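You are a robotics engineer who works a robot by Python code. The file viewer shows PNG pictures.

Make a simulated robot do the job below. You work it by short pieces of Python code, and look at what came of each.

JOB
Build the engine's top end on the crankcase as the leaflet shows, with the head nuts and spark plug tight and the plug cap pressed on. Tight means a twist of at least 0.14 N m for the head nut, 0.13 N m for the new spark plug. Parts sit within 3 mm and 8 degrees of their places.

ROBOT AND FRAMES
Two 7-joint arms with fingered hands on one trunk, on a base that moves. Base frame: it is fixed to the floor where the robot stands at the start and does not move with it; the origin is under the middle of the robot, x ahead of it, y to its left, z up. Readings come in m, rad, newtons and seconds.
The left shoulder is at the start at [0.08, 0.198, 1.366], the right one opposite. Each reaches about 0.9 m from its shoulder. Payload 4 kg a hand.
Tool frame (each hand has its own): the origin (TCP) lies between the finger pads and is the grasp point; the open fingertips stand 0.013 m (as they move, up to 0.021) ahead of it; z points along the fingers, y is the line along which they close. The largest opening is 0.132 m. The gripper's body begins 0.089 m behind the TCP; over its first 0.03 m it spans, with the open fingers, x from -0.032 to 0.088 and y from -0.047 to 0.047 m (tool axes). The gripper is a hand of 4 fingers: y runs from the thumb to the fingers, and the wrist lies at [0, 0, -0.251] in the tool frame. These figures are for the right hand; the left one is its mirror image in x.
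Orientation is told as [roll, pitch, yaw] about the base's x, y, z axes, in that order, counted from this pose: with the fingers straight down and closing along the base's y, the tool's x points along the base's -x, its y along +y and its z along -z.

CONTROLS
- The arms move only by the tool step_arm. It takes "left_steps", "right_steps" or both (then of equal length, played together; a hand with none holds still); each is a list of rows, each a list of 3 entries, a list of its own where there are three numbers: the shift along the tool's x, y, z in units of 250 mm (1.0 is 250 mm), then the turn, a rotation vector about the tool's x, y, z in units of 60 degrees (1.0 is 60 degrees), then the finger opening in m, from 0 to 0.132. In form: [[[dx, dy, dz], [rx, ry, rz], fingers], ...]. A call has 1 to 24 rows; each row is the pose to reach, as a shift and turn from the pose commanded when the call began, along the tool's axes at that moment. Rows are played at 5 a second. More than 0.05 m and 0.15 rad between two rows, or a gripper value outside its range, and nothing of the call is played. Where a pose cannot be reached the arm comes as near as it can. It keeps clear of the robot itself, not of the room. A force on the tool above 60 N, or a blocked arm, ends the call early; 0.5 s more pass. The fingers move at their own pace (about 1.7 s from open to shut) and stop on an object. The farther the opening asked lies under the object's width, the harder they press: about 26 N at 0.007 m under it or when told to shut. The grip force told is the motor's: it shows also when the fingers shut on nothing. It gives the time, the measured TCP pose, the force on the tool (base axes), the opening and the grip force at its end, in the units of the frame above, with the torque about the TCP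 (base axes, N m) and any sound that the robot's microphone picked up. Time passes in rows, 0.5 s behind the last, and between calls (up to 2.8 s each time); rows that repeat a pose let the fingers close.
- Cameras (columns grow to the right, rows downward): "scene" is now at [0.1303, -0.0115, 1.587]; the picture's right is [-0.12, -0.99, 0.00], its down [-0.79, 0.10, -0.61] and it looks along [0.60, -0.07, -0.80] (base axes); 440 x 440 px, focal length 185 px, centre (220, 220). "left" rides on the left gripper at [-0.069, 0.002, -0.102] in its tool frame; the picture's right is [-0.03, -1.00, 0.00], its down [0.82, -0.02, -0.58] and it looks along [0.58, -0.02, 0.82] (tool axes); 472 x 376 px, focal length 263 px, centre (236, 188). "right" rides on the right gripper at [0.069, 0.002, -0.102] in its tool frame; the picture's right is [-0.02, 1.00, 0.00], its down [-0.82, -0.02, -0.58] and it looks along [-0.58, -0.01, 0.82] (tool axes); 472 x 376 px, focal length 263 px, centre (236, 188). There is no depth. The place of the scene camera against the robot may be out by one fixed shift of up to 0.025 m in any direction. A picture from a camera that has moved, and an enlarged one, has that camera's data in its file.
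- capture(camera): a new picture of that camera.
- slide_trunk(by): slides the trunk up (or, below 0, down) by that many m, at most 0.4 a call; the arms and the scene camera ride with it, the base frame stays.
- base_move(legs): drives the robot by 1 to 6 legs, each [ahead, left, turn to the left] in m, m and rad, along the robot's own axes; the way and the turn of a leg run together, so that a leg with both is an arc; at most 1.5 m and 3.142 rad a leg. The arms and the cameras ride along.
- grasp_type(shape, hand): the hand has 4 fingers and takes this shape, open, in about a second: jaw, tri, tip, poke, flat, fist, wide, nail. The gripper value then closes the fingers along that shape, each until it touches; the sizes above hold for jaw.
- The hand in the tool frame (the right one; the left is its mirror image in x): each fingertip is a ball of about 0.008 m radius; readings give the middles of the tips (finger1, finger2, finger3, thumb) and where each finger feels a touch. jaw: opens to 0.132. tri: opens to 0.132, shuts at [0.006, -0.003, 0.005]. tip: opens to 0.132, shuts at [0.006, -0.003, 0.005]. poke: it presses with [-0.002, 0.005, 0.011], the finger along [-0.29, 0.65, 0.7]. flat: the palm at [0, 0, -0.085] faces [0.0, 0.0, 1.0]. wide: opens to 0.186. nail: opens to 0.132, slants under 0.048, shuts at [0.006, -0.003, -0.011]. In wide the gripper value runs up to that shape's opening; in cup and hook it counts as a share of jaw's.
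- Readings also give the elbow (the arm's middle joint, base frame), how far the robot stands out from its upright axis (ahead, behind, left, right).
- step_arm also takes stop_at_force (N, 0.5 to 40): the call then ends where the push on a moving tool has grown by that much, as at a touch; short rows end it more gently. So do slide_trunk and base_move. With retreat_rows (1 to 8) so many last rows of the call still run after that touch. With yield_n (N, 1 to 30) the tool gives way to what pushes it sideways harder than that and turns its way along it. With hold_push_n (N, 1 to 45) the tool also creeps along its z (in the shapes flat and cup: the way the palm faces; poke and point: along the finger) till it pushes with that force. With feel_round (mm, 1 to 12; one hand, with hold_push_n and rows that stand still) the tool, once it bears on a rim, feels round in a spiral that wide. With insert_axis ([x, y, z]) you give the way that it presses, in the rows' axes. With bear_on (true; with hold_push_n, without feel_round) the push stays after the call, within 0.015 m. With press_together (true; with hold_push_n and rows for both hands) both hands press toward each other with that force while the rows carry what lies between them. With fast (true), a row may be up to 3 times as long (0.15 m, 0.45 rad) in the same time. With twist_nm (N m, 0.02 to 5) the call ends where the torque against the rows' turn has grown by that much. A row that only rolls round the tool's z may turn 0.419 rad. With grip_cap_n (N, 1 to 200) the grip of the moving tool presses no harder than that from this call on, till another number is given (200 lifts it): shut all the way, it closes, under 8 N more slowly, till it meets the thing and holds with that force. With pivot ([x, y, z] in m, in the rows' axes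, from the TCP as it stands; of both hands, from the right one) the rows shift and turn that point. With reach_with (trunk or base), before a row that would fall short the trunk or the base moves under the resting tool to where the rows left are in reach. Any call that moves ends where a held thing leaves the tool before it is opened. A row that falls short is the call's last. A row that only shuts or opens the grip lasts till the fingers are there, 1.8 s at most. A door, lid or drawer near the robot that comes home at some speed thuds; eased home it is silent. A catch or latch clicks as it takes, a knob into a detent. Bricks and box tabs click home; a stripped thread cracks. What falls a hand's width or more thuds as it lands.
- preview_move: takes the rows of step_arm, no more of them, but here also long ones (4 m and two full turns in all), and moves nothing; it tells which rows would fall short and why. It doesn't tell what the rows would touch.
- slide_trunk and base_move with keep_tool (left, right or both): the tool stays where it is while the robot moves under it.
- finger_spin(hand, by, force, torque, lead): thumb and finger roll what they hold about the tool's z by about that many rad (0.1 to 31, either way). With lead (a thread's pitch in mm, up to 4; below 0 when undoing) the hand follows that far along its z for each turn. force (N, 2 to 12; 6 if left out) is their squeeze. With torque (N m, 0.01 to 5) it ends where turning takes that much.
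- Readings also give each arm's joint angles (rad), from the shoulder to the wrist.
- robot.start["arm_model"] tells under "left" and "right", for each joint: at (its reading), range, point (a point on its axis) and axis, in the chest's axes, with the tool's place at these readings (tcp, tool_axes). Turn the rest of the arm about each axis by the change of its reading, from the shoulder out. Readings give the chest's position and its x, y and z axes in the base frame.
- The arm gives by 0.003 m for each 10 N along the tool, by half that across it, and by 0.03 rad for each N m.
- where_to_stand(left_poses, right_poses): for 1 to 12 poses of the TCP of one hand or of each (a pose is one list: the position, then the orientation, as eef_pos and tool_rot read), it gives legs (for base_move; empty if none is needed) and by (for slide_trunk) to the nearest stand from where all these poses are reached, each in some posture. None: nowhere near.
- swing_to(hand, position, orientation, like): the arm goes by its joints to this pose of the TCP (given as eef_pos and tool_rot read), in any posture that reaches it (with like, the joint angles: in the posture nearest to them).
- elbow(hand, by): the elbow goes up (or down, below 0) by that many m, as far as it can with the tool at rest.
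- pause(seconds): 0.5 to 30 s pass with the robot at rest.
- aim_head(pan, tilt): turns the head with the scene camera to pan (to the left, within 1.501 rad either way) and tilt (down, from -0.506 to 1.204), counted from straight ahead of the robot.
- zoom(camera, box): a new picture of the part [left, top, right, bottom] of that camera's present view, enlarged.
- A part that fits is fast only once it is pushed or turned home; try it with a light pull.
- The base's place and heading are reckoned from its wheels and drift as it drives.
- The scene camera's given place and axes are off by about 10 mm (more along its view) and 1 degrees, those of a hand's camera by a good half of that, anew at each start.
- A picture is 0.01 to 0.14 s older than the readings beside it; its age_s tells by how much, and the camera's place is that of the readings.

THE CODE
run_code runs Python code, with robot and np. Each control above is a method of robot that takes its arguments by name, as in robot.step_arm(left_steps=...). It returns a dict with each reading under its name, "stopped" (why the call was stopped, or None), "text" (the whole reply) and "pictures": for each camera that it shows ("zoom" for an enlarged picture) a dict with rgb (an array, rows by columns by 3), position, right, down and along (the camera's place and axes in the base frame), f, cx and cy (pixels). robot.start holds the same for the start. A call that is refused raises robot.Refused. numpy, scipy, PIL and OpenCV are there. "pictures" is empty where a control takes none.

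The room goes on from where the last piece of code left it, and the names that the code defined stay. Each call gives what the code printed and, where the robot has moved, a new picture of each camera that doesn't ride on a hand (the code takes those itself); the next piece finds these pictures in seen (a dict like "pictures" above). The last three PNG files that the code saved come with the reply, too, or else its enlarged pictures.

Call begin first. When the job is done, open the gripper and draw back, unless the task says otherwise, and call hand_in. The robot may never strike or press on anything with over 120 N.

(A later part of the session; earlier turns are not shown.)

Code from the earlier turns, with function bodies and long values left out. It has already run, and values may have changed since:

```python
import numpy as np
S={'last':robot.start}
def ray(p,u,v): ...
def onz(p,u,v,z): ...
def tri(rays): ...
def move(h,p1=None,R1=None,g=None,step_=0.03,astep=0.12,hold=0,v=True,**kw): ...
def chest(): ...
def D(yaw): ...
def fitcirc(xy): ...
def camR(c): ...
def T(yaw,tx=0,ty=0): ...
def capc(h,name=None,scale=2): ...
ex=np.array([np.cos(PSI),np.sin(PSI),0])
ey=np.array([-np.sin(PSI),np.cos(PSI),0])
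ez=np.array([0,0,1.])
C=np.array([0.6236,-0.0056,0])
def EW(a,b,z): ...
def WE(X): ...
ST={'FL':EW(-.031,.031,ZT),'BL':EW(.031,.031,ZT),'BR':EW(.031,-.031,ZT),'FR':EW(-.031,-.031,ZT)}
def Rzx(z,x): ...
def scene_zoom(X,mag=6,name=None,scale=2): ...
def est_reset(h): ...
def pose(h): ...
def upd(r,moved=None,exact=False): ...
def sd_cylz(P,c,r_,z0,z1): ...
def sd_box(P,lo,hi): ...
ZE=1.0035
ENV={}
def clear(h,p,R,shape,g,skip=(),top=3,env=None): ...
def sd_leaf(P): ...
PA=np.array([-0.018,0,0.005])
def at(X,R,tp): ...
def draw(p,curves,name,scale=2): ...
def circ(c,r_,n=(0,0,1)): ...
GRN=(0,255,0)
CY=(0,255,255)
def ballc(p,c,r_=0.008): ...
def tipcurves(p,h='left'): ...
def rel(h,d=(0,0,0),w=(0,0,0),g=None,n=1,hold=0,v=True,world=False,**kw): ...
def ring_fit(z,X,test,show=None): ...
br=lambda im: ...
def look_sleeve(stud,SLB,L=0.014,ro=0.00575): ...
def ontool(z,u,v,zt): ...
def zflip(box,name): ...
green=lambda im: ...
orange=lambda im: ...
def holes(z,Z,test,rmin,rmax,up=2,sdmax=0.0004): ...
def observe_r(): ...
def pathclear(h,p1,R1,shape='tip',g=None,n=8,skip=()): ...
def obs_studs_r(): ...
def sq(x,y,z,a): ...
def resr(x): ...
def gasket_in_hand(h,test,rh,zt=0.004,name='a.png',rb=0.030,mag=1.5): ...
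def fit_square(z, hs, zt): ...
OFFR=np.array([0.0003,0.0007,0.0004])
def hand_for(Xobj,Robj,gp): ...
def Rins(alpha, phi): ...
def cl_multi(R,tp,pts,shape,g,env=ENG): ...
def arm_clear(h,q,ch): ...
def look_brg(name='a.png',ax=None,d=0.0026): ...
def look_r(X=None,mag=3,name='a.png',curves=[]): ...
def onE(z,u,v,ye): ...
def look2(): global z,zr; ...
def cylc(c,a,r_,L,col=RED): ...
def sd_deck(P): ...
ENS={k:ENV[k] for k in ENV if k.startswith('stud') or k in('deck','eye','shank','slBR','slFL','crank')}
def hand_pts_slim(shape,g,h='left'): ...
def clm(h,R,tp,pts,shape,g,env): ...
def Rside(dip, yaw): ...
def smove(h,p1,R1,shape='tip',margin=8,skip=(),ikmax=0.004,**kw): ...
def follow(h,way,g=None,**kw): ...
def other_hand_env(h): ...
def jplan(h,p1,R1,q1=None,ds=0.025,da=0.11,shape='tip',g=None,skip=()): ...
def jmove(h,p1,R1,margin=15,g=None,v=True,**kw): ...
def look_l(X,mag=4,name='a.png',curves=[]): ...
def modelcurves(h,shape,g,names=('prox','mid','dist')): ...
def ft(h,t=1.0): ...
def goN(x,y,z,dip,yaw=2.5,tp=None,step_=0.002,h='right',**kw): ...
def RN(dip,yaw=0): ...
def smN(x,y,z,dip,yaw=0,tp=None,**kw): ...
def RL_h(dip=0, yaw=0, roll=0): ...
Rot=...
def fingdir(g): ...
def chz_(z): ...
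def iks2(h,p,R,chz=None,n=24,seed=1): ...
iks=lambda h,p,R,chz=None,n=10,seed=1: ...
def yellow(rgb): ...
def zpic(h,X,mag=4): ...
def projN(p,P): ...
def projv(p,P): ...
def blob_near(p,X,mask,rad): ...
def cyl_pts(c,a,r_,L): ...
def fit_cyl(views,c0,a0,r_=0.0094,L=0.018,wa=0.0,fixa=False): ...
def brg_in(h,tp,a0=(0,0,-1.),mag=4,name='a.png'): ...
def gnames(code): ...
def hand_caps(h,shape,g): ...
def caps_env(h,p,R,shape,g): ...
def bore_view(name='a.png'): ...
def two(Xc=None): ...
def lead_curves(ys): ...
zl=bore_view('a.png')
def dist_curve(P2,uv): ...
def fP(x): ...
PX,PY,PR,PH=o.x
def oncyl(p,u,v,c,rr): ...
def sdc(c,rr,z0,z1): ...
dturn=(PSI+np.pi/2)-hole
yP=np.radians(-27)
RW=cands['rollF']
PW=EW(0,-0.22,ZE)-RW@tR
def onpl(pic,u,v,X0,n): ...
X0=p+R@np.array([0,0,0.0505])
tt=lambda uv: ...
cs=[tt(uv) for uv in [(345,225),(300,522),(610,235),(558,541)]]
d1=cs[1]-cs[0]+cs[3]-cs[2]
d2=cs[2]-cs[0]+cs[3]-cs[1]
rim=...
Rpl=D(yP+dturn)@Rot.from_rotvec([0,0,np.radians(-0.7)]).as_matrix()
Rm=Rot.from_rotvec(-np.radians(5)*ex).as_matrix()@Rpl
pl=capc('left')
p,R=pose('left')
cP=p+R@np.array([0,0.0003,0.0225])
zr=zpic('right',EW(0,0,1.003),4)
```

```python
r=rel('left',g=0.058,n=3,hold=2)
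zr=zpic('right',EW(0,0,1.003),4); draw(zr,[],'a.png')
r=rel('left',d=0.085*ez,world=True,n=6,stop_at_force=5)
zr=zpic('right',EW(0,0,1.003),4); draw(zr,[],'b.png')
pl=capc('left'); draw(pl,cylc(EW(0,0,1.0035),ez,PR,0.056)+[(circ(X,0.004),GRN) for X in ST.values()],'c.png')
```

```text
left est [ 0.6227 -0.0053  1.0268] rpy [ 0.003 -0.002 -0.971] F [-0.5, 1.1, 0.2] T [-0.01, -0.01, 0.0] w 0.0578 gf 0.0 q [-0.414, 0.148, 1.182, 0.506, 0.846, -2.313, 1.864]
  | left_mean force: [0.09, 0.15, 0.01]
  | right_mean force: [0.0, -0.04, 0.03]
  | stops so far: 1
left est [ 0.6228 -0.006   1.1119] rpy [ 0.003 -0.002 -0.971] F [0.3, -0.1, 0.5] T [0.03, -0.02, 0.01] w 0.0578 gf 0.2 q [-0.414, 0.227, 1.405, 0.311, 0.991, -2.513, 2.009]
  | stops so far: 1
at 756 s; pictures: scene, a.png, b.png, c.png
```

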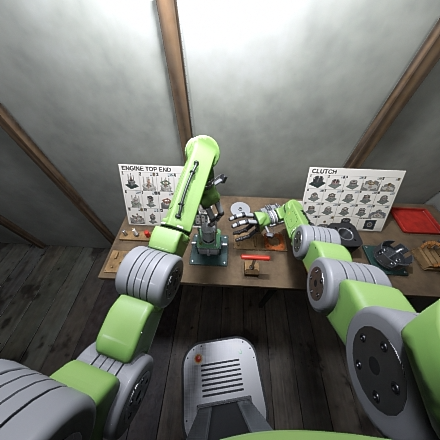

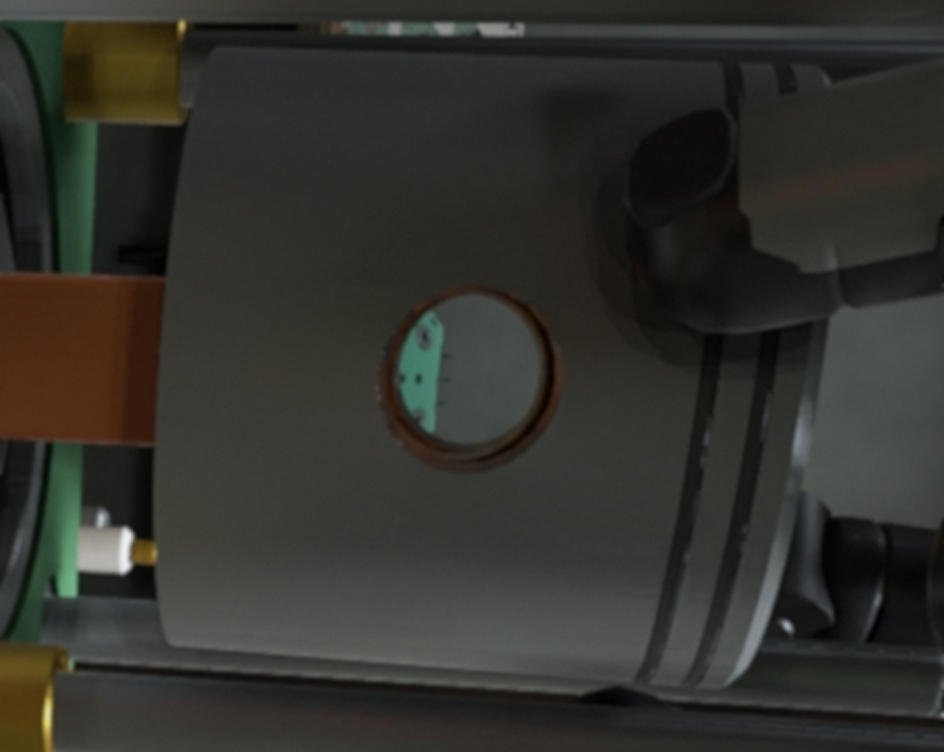

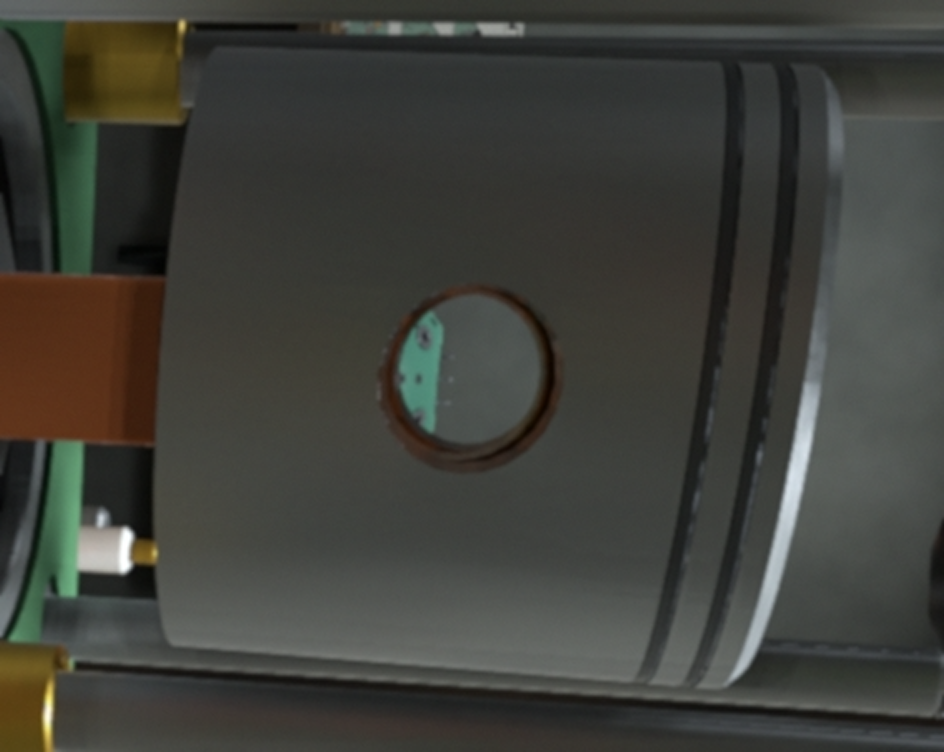

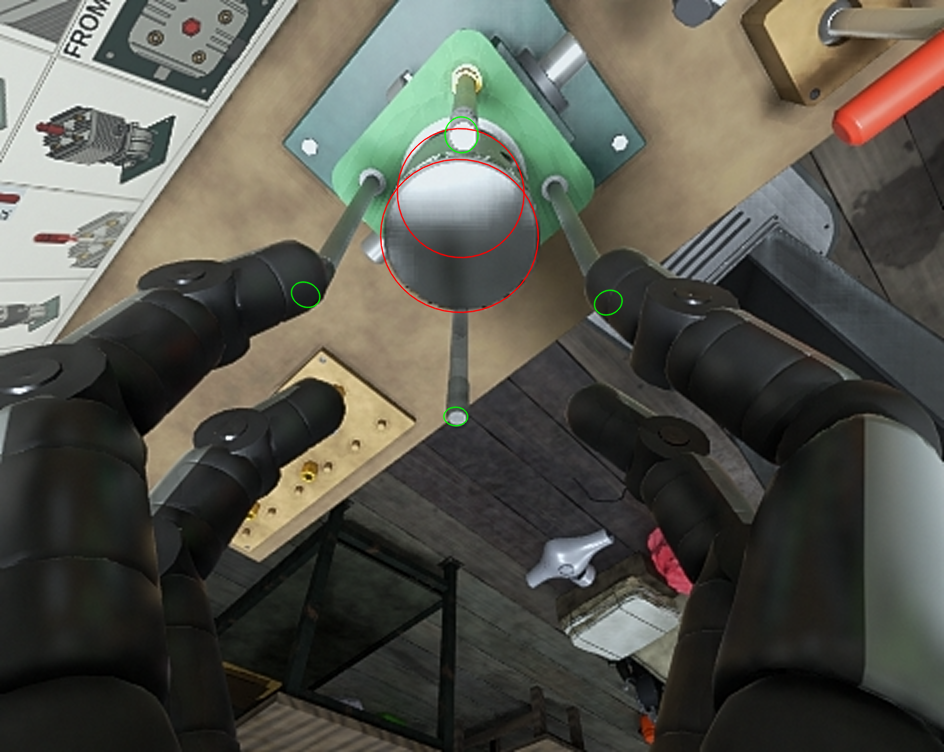

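```python
ENV['pist']=sdc(C,0.0285,0.9755,1.0315); ENS['pist']=ENV['pist']
r=smove('left',EW(-0.01,0.12,1.11),T(-0.6,0,0),astep=0.12) if False else None
Rf=lambda dip,yaw: RL_h(dip,90+yaw)   # left hand from the front, camera on top
for P,R in [(EW(-0.02,0.14,1.10),RL_h(70,50)),(EW(-0.03,0.33,0.97),Rf(35,0))]:
    print(iks('left',P,R,n=3)[:1],pathclear('left',P,R))
    r=smove('left',P,R,astep=0.12,g=0.1)
pA=capc('left','a.png')
zA=zpic('left',np.array([0.75,0.36,0.89]),2.2); draw(zA,[],'b.png')
```

```text
[(array([ 0.02, -0.29,  1.57,  0.76,  1.1 , -2.27,  1.59]), (239, 'studFL', 3))] ((17.9, 'studFL', 'dist'), np.float64(0.0))
left est [0.6306 0.137  1.0999] rpy [-0.002 -0.348 -0.887] F [0.6, 0.3, -0.5] T [0.01, 0.01, 0.0] w 0.0949 gf 0.0 q [0.017, -0.25, 1.471, 0.862, 1.161, -2.354, 1.656]
  | stops so far: 1
[(array([ 0.52, -0.43,  0.82,  1.31,  1.01, -1.17,  1.02]), (219, 'n2', 3))] ((56.9, 'block', 'dist'), np.float64(0.0))
left est [0.6546 0.3227 0.9696] rpy [ 0.001 -0.958 -0.189] F [-0.2, -0.7, -0.4] T [-0.02, 0.0, -0.01] w 0.0949 gf 0.0 q [0.517, -0.478, 0.902, 1.257, 1.002, -1.145, 0.998]
  | stops so far: 1
at 760 s; pictures: scene, a.png, b.png
```

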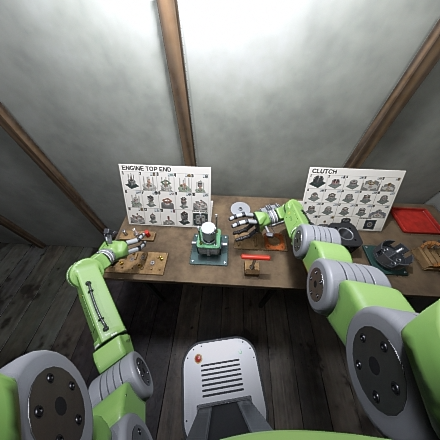

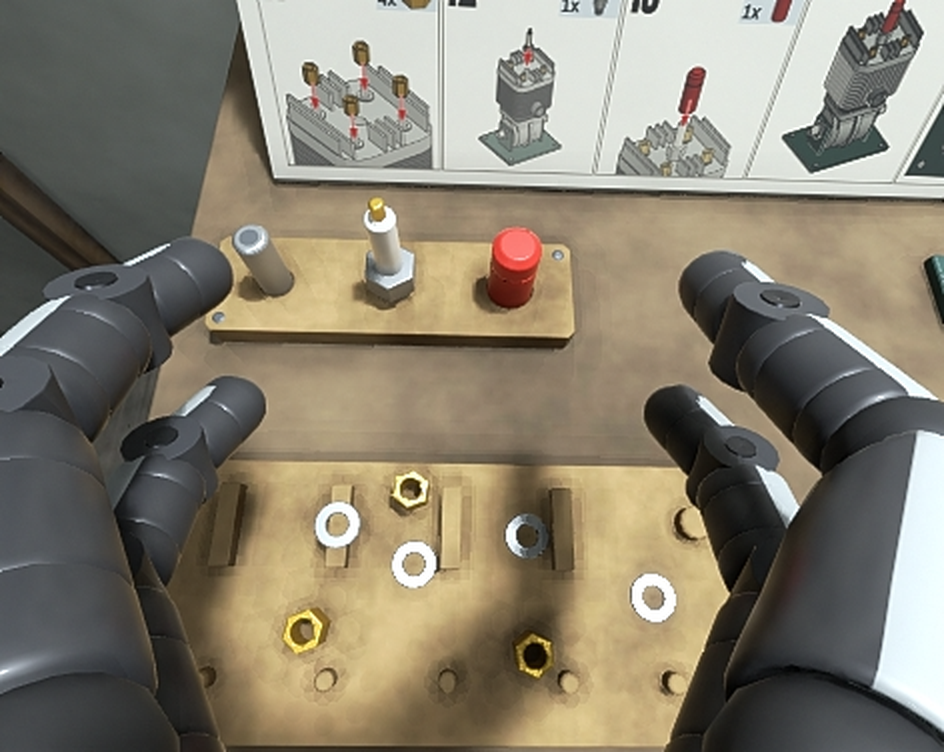

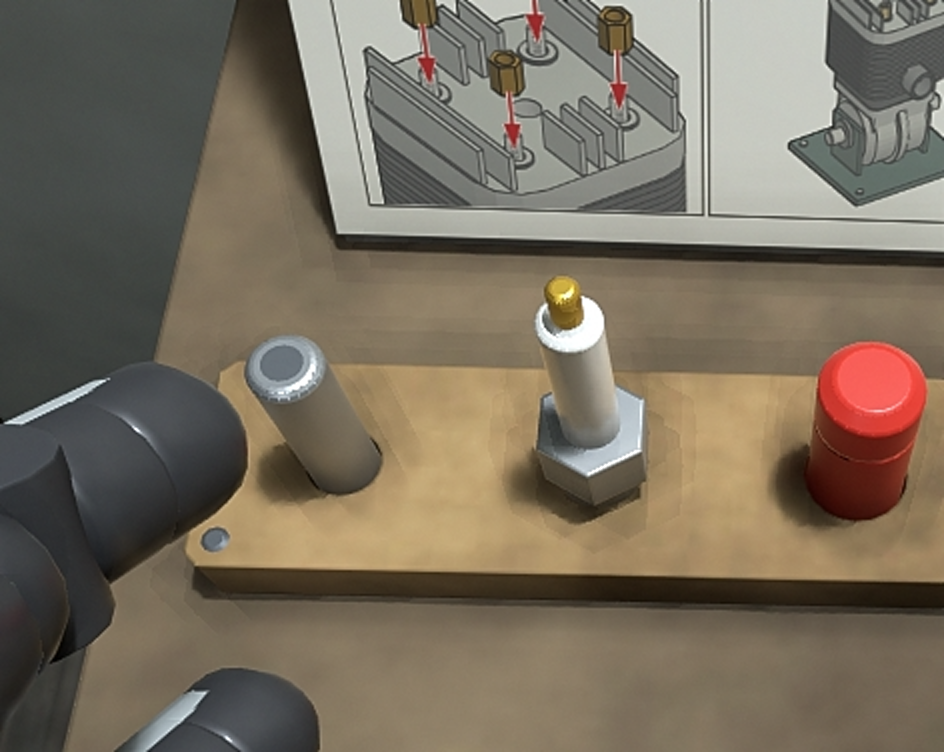

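```python
def Rtilt_cam(camdir,delta):
    # left hand pointing down, camera toward camdir, wrist leaning toward the camera by delta
    d=np.radians(delta); c=np.array(camdir)/np.linalg.norm(camdir)
    return Rzx(-ez*np.cos(d)-c*np.sin(d),-c)
Rpin=Rtilt_cam(-ey,12)
X0=onz(zA,285/2,366/2,0.90); print(X0,WE(X0))
P=at(X0+[0,0,0.045],Rpin,PA)
print(iks('left',P,Rpin,n=4)[:1],pathclear('left',P,Rpin,'tip',0.04), iks('left',P-[0,0,0.065],Rpin,n=4)[:1])
r=smove('left',P,Rpin,astep=0.12,g=0.04,hold=1)
pB=capc('left','a.png')
zB=zpic('left',np.array([0.75,0.36,0.89]),1.8); draw(zB,[],'b.png')
```

```text
[0.7505 0.3923 0.9   ] [0.0495 0.4147 0.9   ]
[(array([ 0.27,  0.94,  0.16,  0.39,  0.32, -1.67,  0.07]), (113, 'leaflet', 3))] ((17.0, 'block', 'dist'), np.float64(0.0001)) []
left est [0.7533 0.4092 0.9549] rpy [ 0.002  0.206 -1.762] F [0.7, 0.2, -0.5] T [-0.02, 0.0, 0.01] w 0.0394 gf 0.2 q [0.272, 0.89, 0.237, 0.375, 0.328, -1.689, 0.075]
  | stops so far: 1
at 765 s; pictures: scene, a.png, b.png
```

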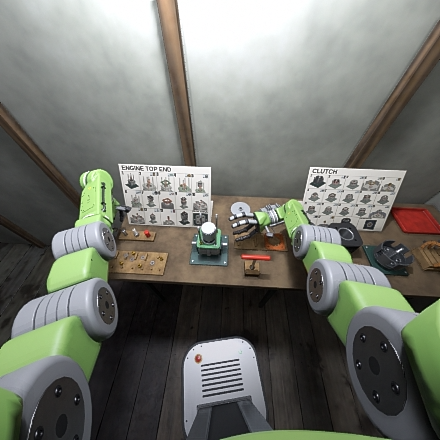

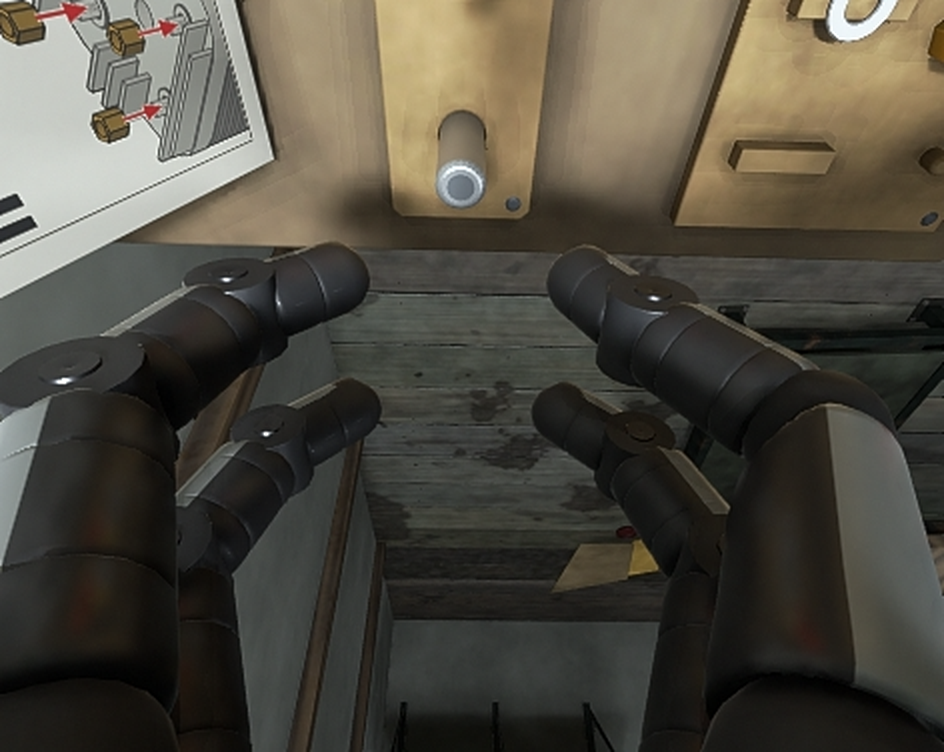

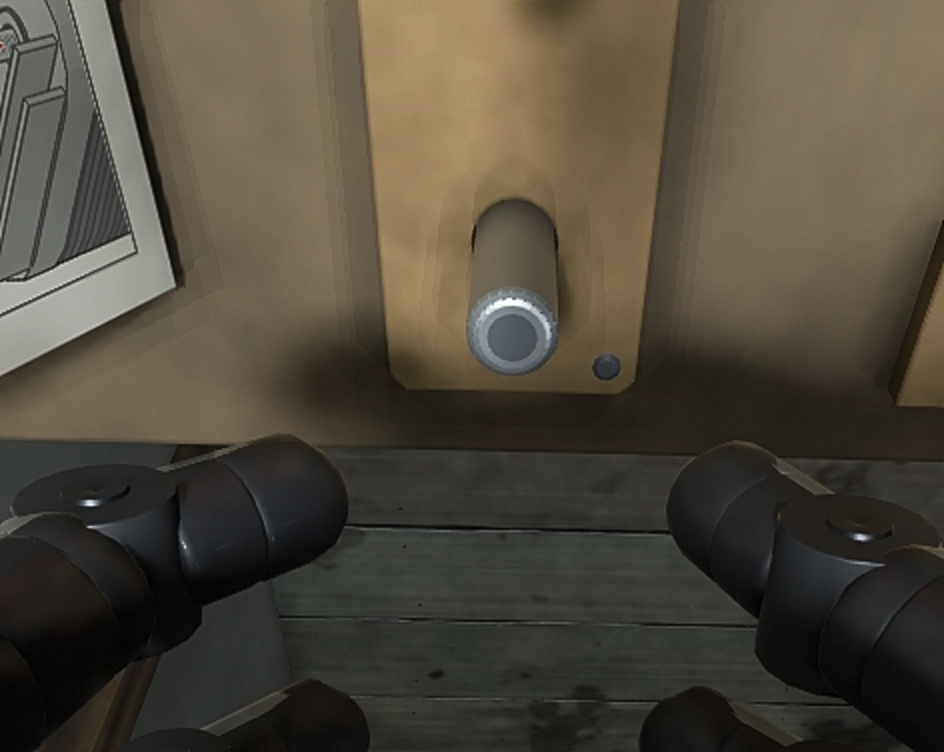

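```python
Xpin,e=tri([ray(zA,283/2,363/2),ray(zB,512.5/2,334/2)]); print('pin top',Xpin,e,WE(Xpin))
Xs,e=tri([ray(zA,215/2,540/2),ray(zB,607/2,367/2)]); print('screw',Xs,e)
print('pin dia',np.linalg.norm(onz(zB,467/2,330/2,Xpin[2]-0.002)-onz(zB,559/2,330/2,Xpin[2]-0.002)))
zb=Xs[2]-0.0005
print('pin base',onz(zB,514/2,238/2,zb),onz(zA,342/2,462/2,zb))
draw(zA,cylc(np.array([Xpin[0],Xpin[1],(Xpin[2]+zb)/2]),ez,0.007,Xpin[2]-zb),'a.png')
print('plug base',onz(zA,596/2,483/2,zb),'cap base',onz(zA,857/2,478/2,zb))
for chz in [1.41,1.36,1.32]:
    print(chz,iks('left',at(Xpin-[0,0,0.018],Rpin,PA),Rpin,chz,n=3)[:1],iks('left',at(Xpin+[0,0,0.04],Rpin,PA),Rpin,chz,n=3)[:1])
print(chest()[0])
```

```text
pin top [0.7498 0.3918 0.9017] [0.00023084832222172952, 0.00023084832222168528] [0.0488 0.4141 0.9017]
screw [0.7357 0.4191 0.8662] [4.5115711095204744e-05, 4.51157110954683e-05]
pin dia 0.014460196849152004
pin base [0.7497 0.3914 0.8657] [0.7502 0.3927 0.8657]
plug base [0.7364 0.3401 0.8657] cap base [0.7285 0.2848 0.8657]
1.41 [] [(array([ 0.27,  0.93,  0.17,  0.35,  0.3 , -1.64,  0.06]), (113, 'leaflet', 3))]
1.36 [(array([ 0.27,  0.96,  0.12,  0.34,  0.28, -1.6 ,  0.05]), (96, 'leaflet', 3))] [(array([ 0.27,  0.83,  0.38,  0.4 ,  0.39, -1.83,  0.12]), (113, 'leaflet', 3))]
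1.32 [(array([ 0.27,  0.86,  0.32,  0.39,  0.36, -1.77,  0.1 ]), (97, 'leaflet', 3))] [(array([ 0.27,  0.81,  0.49,  0.4 ,  0.45, -1.96,  0.17]), (113, 'leaflet', 3))]
[0.0858 0.001  1.4036]
at 765 s; pictures: a.png
```

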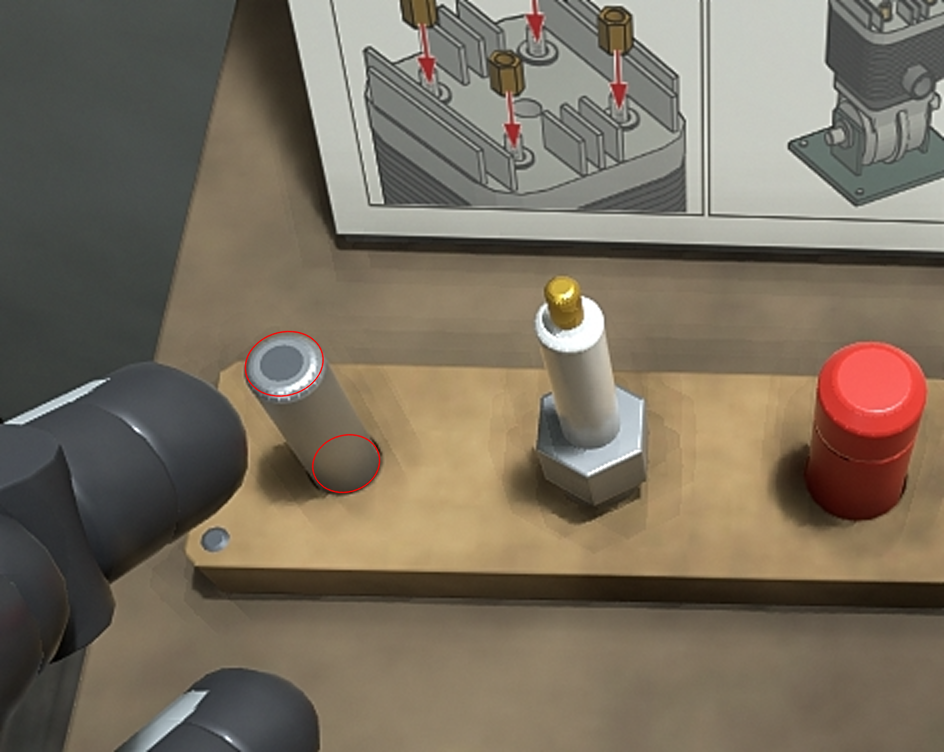

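```python
r=robot.slide_trunk(by=-0.065,keep_tool='both'); upd(r,'both'); est_reset('left'); est_reset('right'); print(r['stopped'],chest()[0],pose('left')[0],pose('right')[0])
Xg=np.array([Xpin[0],Xpin[1],Xpin[2]-0.019])
r=move('left',at(Xg+[0,0,0.035],Rpin,PA),Rpin,g=0.028,step_=0.015)
r=move('left',at(Xg,Rpin,PA),Rpin,step_=0.01,hold=1,stop_at_force=3)
p,R=pose('left'); tips=np.array(r['left_fingertips']); print(tips)
z=zpic('left',Xg,3.5); Xn=p+R@PA
draw(z,cylc(np.array([Xn[0],Xn[1],(Xpin[2]-0.002+zb)/2]),ez,0.0072,Xpin[2]-0.002-zb)+[(ballc(z,p+R@t_),CY) for t_ in tips[[0,3]]],'a.png')
```

```text
None [0.085  0.0005 1.3857] [0.7534 0.4075 0.9556] [ 0.6346 -0.1191  0.9824]
left est [0.7534 0.4091 0.9262] rpy [-0.001  0.208 -1.762] F [-1.0, 1.2, 1.1] T [0.02, 0.0, 0.0] w 0.0289 gf 0.2 q [0.274, 0.942, 0.082, 0.478, 0.328, -1.691, 0.075]
  | stops so far: 1
left est [0.7524 0.408  0.8919] rpy [-0.001  0.211 -1.761] F [0.4, 0.5, -0.6] T [0.01, 0.01, 0.0] w 0.0286 gf 0.0 q [0.269, 1.124, -0.143, 0.337, 0.215, -1.456, 0.024]
  | stops so far: 1
[[-0.0178  0.0219  0.0047]
 [ 0.0179  0.0216  0.0045]
 [ 0.018  -0.0222  0.0054]
 [-0.0192 -0.0213  0.0045]]
at 770 s; pictures: scene, a.png
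```

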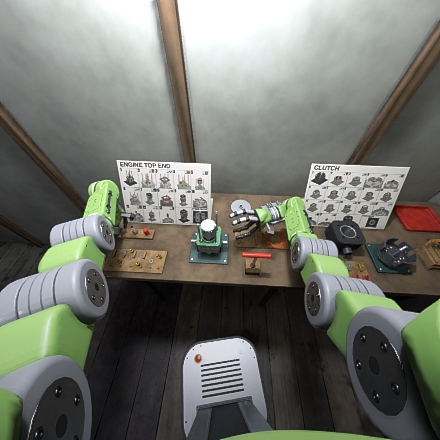

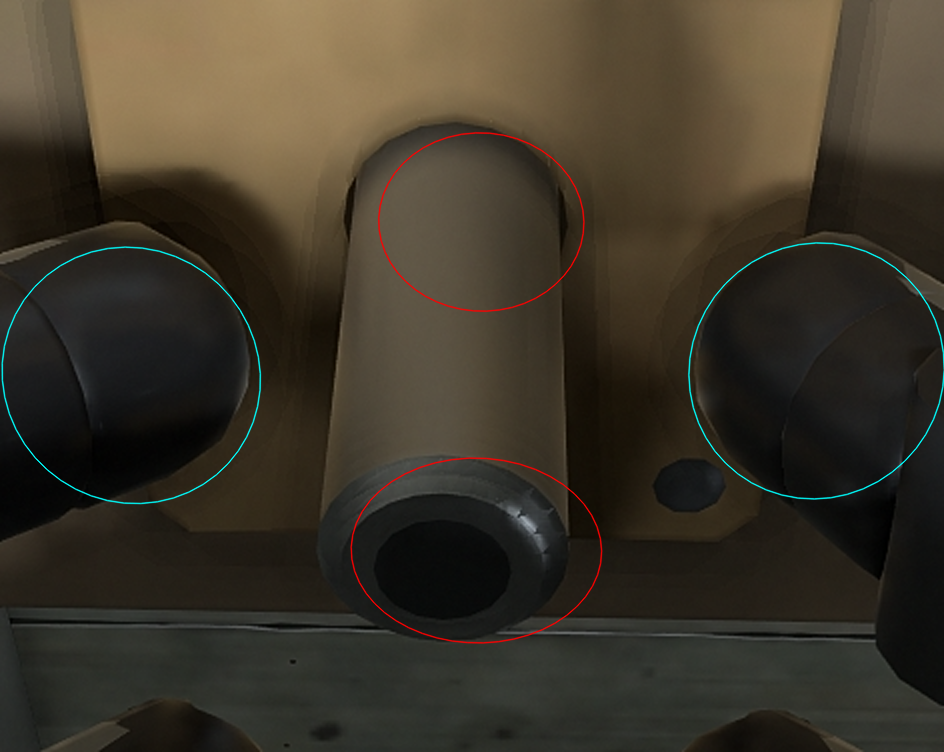

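```python
print(chest()[0],S['last']['trunk travel left (down, up)'])
r=rel('left',d=(-0.0003,0.0017,0),n=1,hold=1)
p,R=pose('left'); tips=np.array(r['left_fingertips'])
z=zpic('left',Xg,3.5); Xn=p+R@PA
draw(z,cylc(np.array([Xn[0],Xn[1],(Xpin[2]-0.002+zb)/2]),ez,0.0072,Xpin[2]-0.002-zb)+[(ballc(z,p+R@t_),CY) for t_ in tips[[0,3]]],'a.png')
```

```text
[0.0849 0.0006 1.3857] [-0.796, 0.044]
left est [0.7519 0.408  0.8931] rpy [-0.002  0.214 -1.76 ] F [-0.7, 0.1, 0.5] T [0.03, -0.01, 0.01] w 0.0286 gf 0.1 q [0.269, 1.124, -0.141, 0.337, 0.216, -1.457, 0.024]
  | left hand out of reach, approached as far as the arm can: row 1 (row 1: the arm is stretched; short by 0.004 m and 0.0 rad)
  | stops so far: 1
at 771 s; pictures: scene, a.png
```

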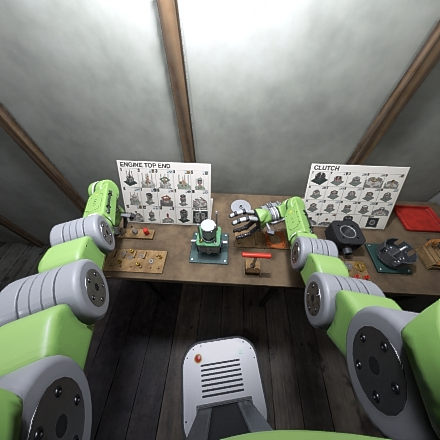

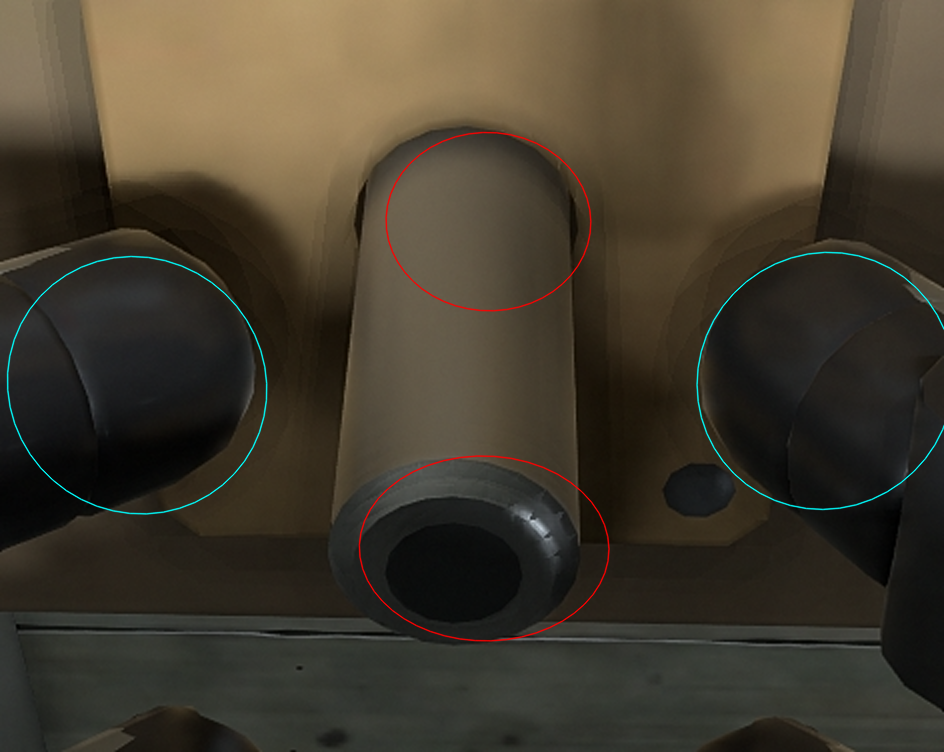

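```python
r=rel('left',d=(0,0,0.045),world=True,n=4)
r=robot.slide_trunk(by=-0.06,keep_tool='both'); print(r['text'][-600:]); upd(r,'both'); est_reset('left'); est_reset('right'); print(r['stopped'],chest()[0],pose('left')[0],pose('right')[0])
r=move('left',at(Xg+[0,0,0.035],Rpin,PA),Rpin,step_=0.015)
r=move('left',at(Xg,Rpin,PA),Rpin,step_=0.01,hold=1,stop_at_force=3)
p,R=pose('left'); tips=np.array(r['left_fingertips']); print(tips,chest()[0])
z=zpic('left',Xg,3.5); Xn=p+R@PA
draw(z,cylc(np.array([Xn[0],Xn[1],(Xpin[2]-0.002+zb)/2]),ez,0.0072,Xpin[2]-0.002-zb)+[(ballc(z,p+R@t_),CY) for t_ in tips[[0,3]]],'a.png')
```

```text
left est [0.7512 0.4083 0.9383] rpy [-0.002  0.214 -1.76 ] F [-0.2, -0.2, -0.3] T [0.0, 0.01, 0.0] w 0.0286 gf 0.1 q [0.269, 0.901, 0.077, 0.607, 0.368, -1.798, 0.112]
  | stops so far: 1
t_gripper_width: 0.0995
right_grip_force: 0.0
right_shape: tip
right_fingertips: [[0.018, 0.0582, 0.0046], [-0.0182, 0.0575, 0.0062], [-0.0174, -0.0569, 0.0063], [0.0181, -0.0576, 0.0059]]
right_joint angles: [0.316, 0.45, 0.417, 0.621, 2.382, -2.616, -0.677]
right_elbow: [0.3748, -0.2653, 1.0999]
trunk travel left (down, up): [-0.736, 0.104]
robot x, y, heading: [0.0775, 0.0007, -0.0]
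stands out: [0.732, 0.275, 0.444, 0.419]
chest position: [0.0847, -0.0, 1.3294]
chest axes: [[1.0, -0.0021, -0.0034], [0.0021, 1.0, -0.0001], [0.0034, 0.0001, 1.0]]
head pan, tilt: [-0.124, 0.92]
stops so far: 1
None [ 0.0847 -0.      1.3294] [0.7488 0.4092 0.9378] [ 0.6329 -0.1184  0.9831]
left est [0.7534 0.4075 0.9265] rpy [ 0.002  0.208 -1.76 ] F [0.5, 0.1, 0.7] T [-0.05, -0.01, 0.03] w 0.0286 gf 0.1 q [0.271, 0.942, -0.003, 0.799, 0.483, -2.007, 0.188]
  | stops so far: 1
left est [0.7534 0.4082 0.8919] rpy [ 0.001  0.21  -1.76 ] F [-0.9, -0.4, 0.3] T [-0.02, 0.0, -0.02] w 0.0286 gf 0.1 q [0.269, 0.977, -0.068, 0.712, 0.394, -1.845, 0.129]
  | stops so far: 1
[[-0.0178  0.0219  0.0047]
 [ 0.0179  0.0216  0.0045]
 [ 0.018  -0.0222  0.0054]
 [-0.0192 -0.0213  0.0045]] [ 0.0849 -0.      1.3294]
at 776 s; pictures: scene, a.png
```

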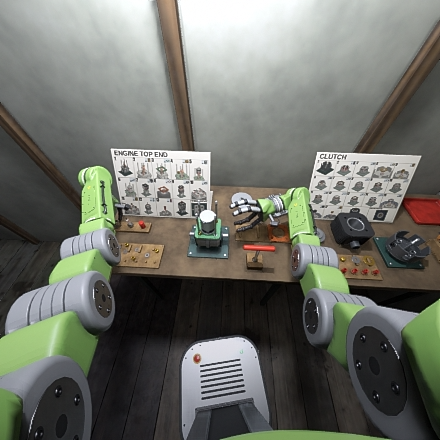

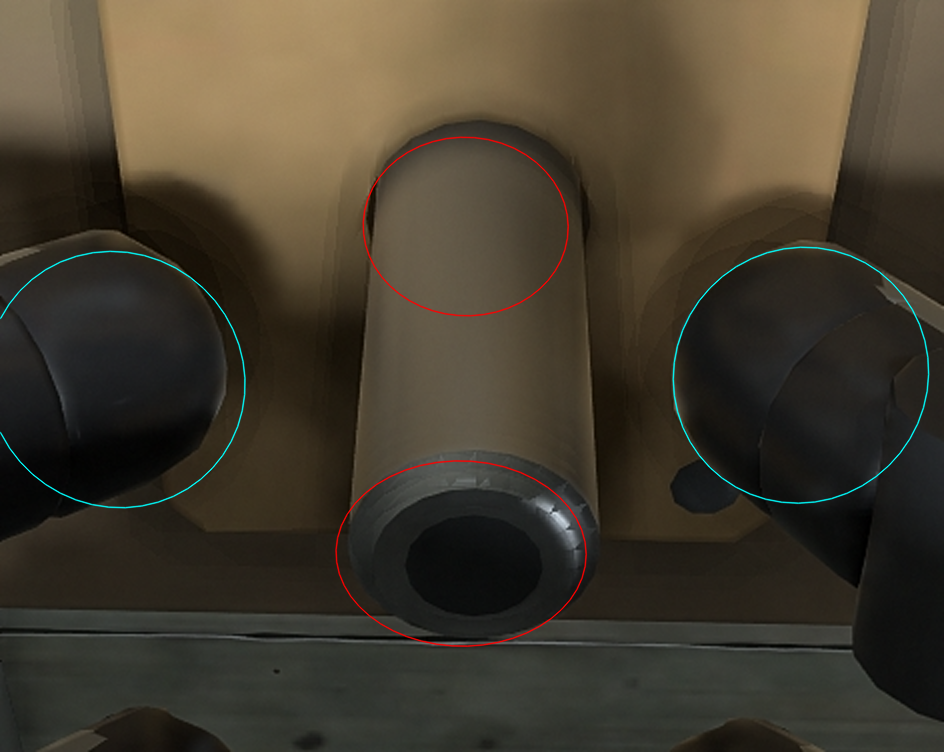

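```python
r=rel('left',d=(-0.0005,-0.0012,0),n=1,g=0.02)
r=rel('left',g=0.009,n=3,hold=2,grip_cap_n=8)
ft('left',0.5)
z=zpic('left',Xg,3.5); draw(z,[],'a.png')
r=rel('left',d=(0,0,0.05),world=True,n=7,hold=1)
ft('left',1.0)
p,R=pose('left'); Xn=p+R@PA
z=zpic('left',Xn,3); draw(z,cylc(Xn-0.006*ez,ez,0.0072,0.046),'b.png')
```

```text
left est [0.7521 0.408  0.8918] rpy [ 0.001  0.211 -1.76 ] F [-0.5, 0.1, -0.1] T [0.01, -0.01, 0.01] w 0.0222 gf 1.3 q [0.269, 0.96, -0.059, 0.731, 0.4, -1.859, 0.133]
  | stops so far: 1
left est [0.752  0.4079 0.8917] rpy [ 0.002  0.211 -1.76 ] F [0.1, 0.0, -0.3] T [0.02, 0.0, -0.04] w 0.0099 gf 3.2 q [0.269, 0.962, -0.059, 0.731, 0.4, -1.859, 0.133]
  | left_mean force: [0.01, -0.14, -0.04]
  | left_touch: [[-0.0164, 0.007, 0.0046], -, -, [-0.018, -0.0065, 0.0046]]
  | right_mean force: [0.0, -0.18, 0.04]
  | stops so far: 1
F [-0.15 -0.34  0.36] tau [0.0, -0.01, 0.0] pos [0.0478 0.4301 0.8916] rot [0.003, 0.212, -1.759] w 0.0095 gf 1.6
  tips [[-0.0184, 0.0137, 0.0054], [0.0172, 0.0087, 0.0028], [0.0177, -0.0074, 0.0042], [-0.0192, -0.0123, 0.0054]] [('left_touch', [[-0.0168, 0.0077, 0.0058], None, None, [-0.0186, -0.0067, 0.0052]])]
left est [0.752  0.4077 0.9418] rpy [ 0.002  0.212 -1.759] F [-0.2, 0.0, -0.8] T [0.03, 0.0, 0.01] w 0.0095 gf 2.7 q [0.269, 0.918, 0.044, 0.819, 0.508, -2.07, 0.215]
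  | left_touch: [[-0.0165, 0.0066, 0.0051], -, -, [-0.0173, -0.007, 0.0049]]
  | stops so far: 1
F [-0.17  0.17 -0.31] tau [0.06, 0.01, -0.02] pos [0.0489 0.4305 0.9417] rot [0.003, 0.212, -1.759] w 0.0081 gf 1.5
  tips [[-0.0187, 0.0126, 0.0051], [0.0177, 0.007, 0.0042], [0.0181, -0.0065, 0.0042], [-0.0192, -0.0123, 0.0054]] [('left_touch', [[-0.0172, 0.0072, 0.0065], None, None, [-0.0181, -0.0066, 0.0059]])]
at 782 s; pictures: scene, a.png, b.png
```

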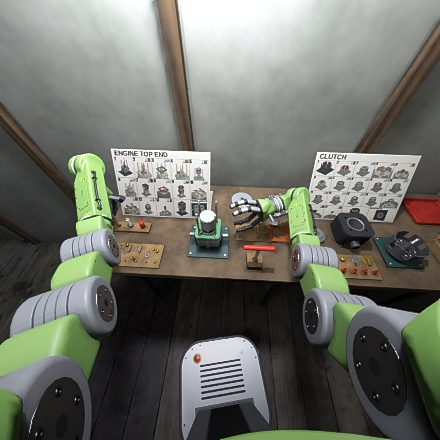

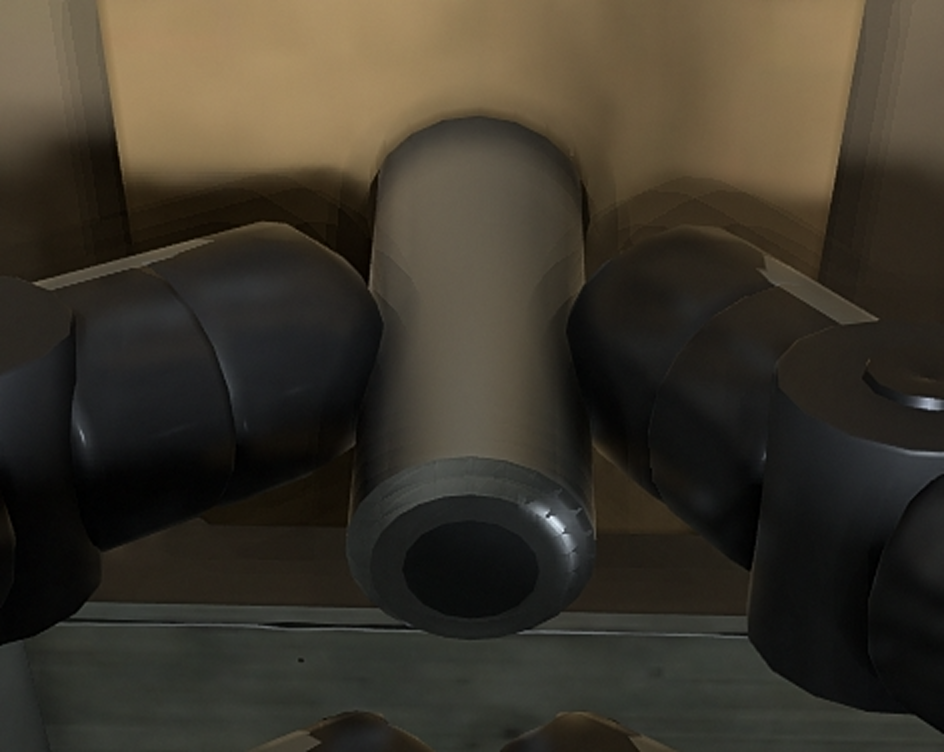

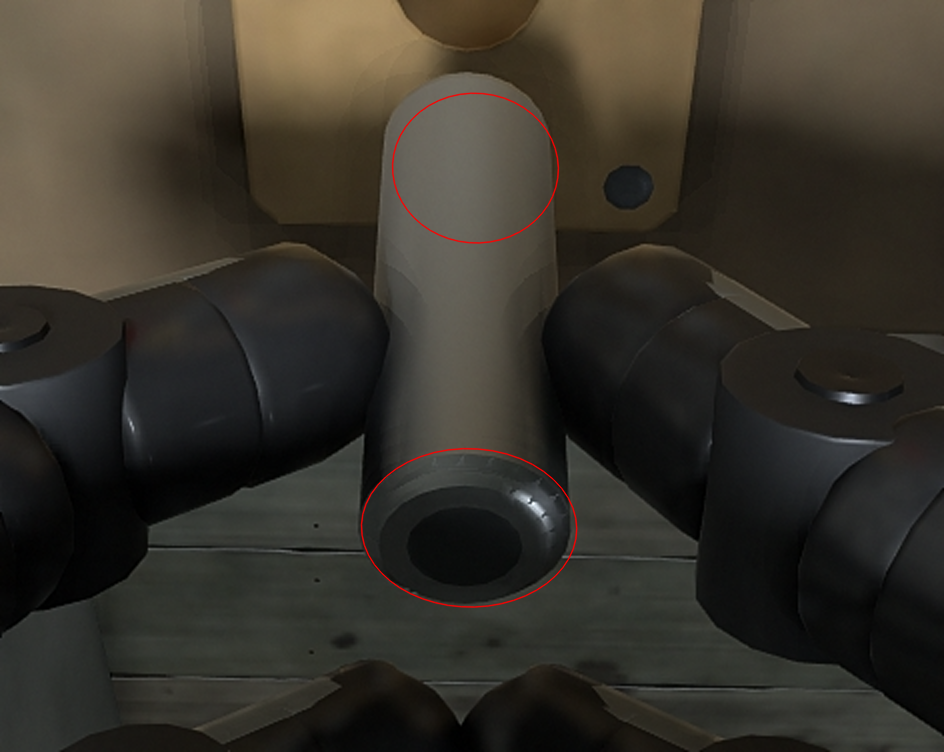

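```python
ENV['block']=lambda P: np.minimum(np.minimum(sdc([0.7364,0.3401],0.012,0.85,0.925)(P),sdc([0.7285,0.2848],0.011,0.85,0.90)(P)),sd_box(np.array([WE(x) for x in P]),np.array([0.022,0.265,0.85]),np.array([0.075,0.447,0.866])))
r=move('right',PW,RW,hold=0)
RI=RL_h(12,0)
r=smove('left',at(EW(0.0,0.25,1.0),RL_h(70,8),PA),RL_h(70,8),astep=0.12)
print(iks('left',at(EW(0,0.09,ZE),RI,PA),RI,n=4)[:1],iks('left',at(EW(0,0.037,ZE),RI,PA),RI,n=4)[:1])
r=smove('left',at(EW(0.0,0.09,ZE),RI,PA),RI,astep=0.12,hold=1)
p,R=pose('left'); Xn=p+R@PA
zl=zpic('left',EW(0,0.06,ZE),2.2); draw(zl,cylc(Xn-0.006*ey,ey,0.0072,0.046)+[(circ(EW(0,0.0275,ZE),0.0078,ey),GRN)],'a.png')
zr=zpic('right',EW(0,0.03,ZE),8); draw(zr,[],'b.png')
scene_zoom(EW(0,0.06,ZE),8,'c.png');
```

```text
right est [ 0.6343 -0.1181  0.9805] rpy [1.362 0.    0.124] F [0.4, 0.0, 0.4] T [-0.02, 0.0, -0.02] w 0.0995 gf 0.0 q [0.318, 0.464, 0.403, 0.614, 2.374, -2.611, -0.693]
  | left_touch: [[-0.0166, 0.0064, 0.0053], -, -, [-0.0181, -0.0069, 0.0066]]
  | stops so far: 1
left est [0.671  0.2578 0.9997] rpy [ 0.002 -0.345 -1.622] F [-0.4, 0.6, 0.1] T [-0.01, -0.02, 0.03] w 0.0074 gf 0.4 q [0.278, 0.354, 0.922, 0.627, 1.447, -2.632, 0.894]
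  | left_touch: [[-0.0171, 0.0076, 0.0058], -, -, [-0.0168, -0.0063, 0.0064]]
  | stops so far: 1
[(array([ 0.25,  0.62,  0.47,  0.2 ,  2.2 , -2.48,  0.57]), (67, 'block', 3))] [(array([ 0.16,  0.43,  0.62,  0.31,  2.17, -2.37,  0.59]), (80, 'block', 3))]
left est [0.6442 0.1159 0.99  ] rpy [-0.034 -1.225 -1.709] F [0.5, 1.0, -0.6] T [0.0, -0.01, 0.01] w 0.0086 gf 0.0 q [0.284, 0.485, 0.668, 0.264, 2.122, -2.51, 0.684]
STOPPED: stopped in row 10 (left hand): the held thing left the tool; the commanded pose is now the measured one
  | stops so far: 1
  | stopped in row 10 (left hand): the held thing left the tool; the commanded pose is now the measured one
left est [0.6442 0.1159 0.99  ] rpy [-0.034 -1.225 -1.709] F [0.5, 1.0, -0.6] T [0.0, -0.01, 0.01] w 0.0086 gf 0.0 q [0.284, 0.485, 0.668, 0.264, 2.122, -2.51, 0.684]
STOPPED: stopped in row 10 (left hand): the held thing left the tool; the commanded pose is now the measured one
  | stops so far: 1
  | stopped in row 10 (left hand): the held thing left the tool; the commanded pose is now the measured one
Traceback (most recent call last):
  File "code197", line 6, in <module>
    r=smove('left',at(EW(0.0,0.09,ZE),RI,PA),RI,astep=0.12,hold=1)
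  File "code99", line 7, in smove
    brief(r,h);raise RuntimeError('fell short or stopped')
               ^^^^^^^^^^^^^^^^^^^^^^^^^^^^^^^^^^^^^^^^^^^
RuntimeError: fell short or stopped
at 787 s; pictures: scene
```

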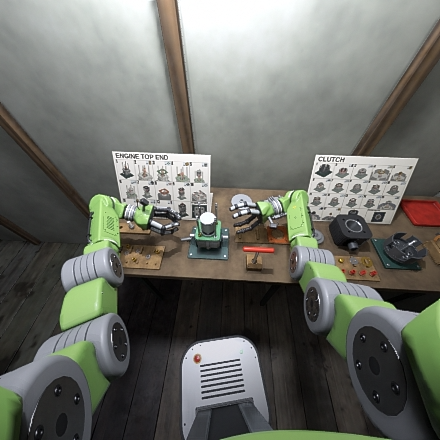

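```python
print(S['last']['text'])
r=robot.pause(seconds=1.0); upd(r)
capc('left','a.png')
scene_zoom(EW(-0.02,0.14,0.88),4,'b.png')
scene_zoom(EW(-0.15,0.1,0.4),1.5,'c.png');
```

```text
time: 787.2
left_eef_pos: [0.6442, 0.116, 0.99]
left_tool_rot: [-0.034, -1.225, -1.709]
left_force: [0.5, 1.0, -0.6]
left_wrist_torque: [0.0, -0.01, 0.01]
left_gripper_width: 0.0086
left_grip_force: 0.0
left_shape: tip
left_fingertips: [[-0.0176, 0.0127, 0.0053], [0.0176, 0.0112, 0.005], [0.0184, -0.0121, 0.005], [-0.0178, -0.0119, 0.005]]
left_joint angles: [0.284, 0.485, 0.668, 0.264, 2.122, -2.51, 0.684]
left_elbow: [0.3965, 0.2633, 1.1591]
right_eef_pos: [0.6344, -0.1194, 0.9801]
right_tool_rot: [1.362, 0.001, 0.122]
right_force: [0.1, -0.3, -0.4]
right_wrist_torque: [0.0, 0.0, -0.05]
right_gripper_width: 0.0995
right_grip_force: 0.1
right_shape: tip
right_fingertips: [[0.018, 0.0582, 0.0046], [-0.0182, 0.0575, 0.0062], [-0.0174, -0.0569, 0.0063], [0.0181, -0.0576, 0.0059]]
right_joint angles: [0.316, 0.574, 0.119, 0.798, 2.382, -2.616, -0.679]
right_elbow: [0.3762, -0.269, 1.0961]
left joints allow a turn about the tool's z of: [4.014, -2.443]
trunk travel left (down, up): [-0.752, 0.088]
robot x, y, heading: [0.0776, 0.0007, -0.0]
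stands out: [0.667, 0.275, 0.408, 0.419]
chest position: [0.0843, 0.0003, 1.3428]
chest axes: [[1.0, -0.0021, -0.0028], [0.0021, 1.0, -0.0002], [0.0028, 0.0002, 1.0]]
head pan, tilt: [-0.124, 0.92]
stops so far: 1
stopped in row 10 (left hand): the held thing left the tool; the commanded pose is now the measured one
at 788 s; pictures: scene, a.png, b.png, c.png
```

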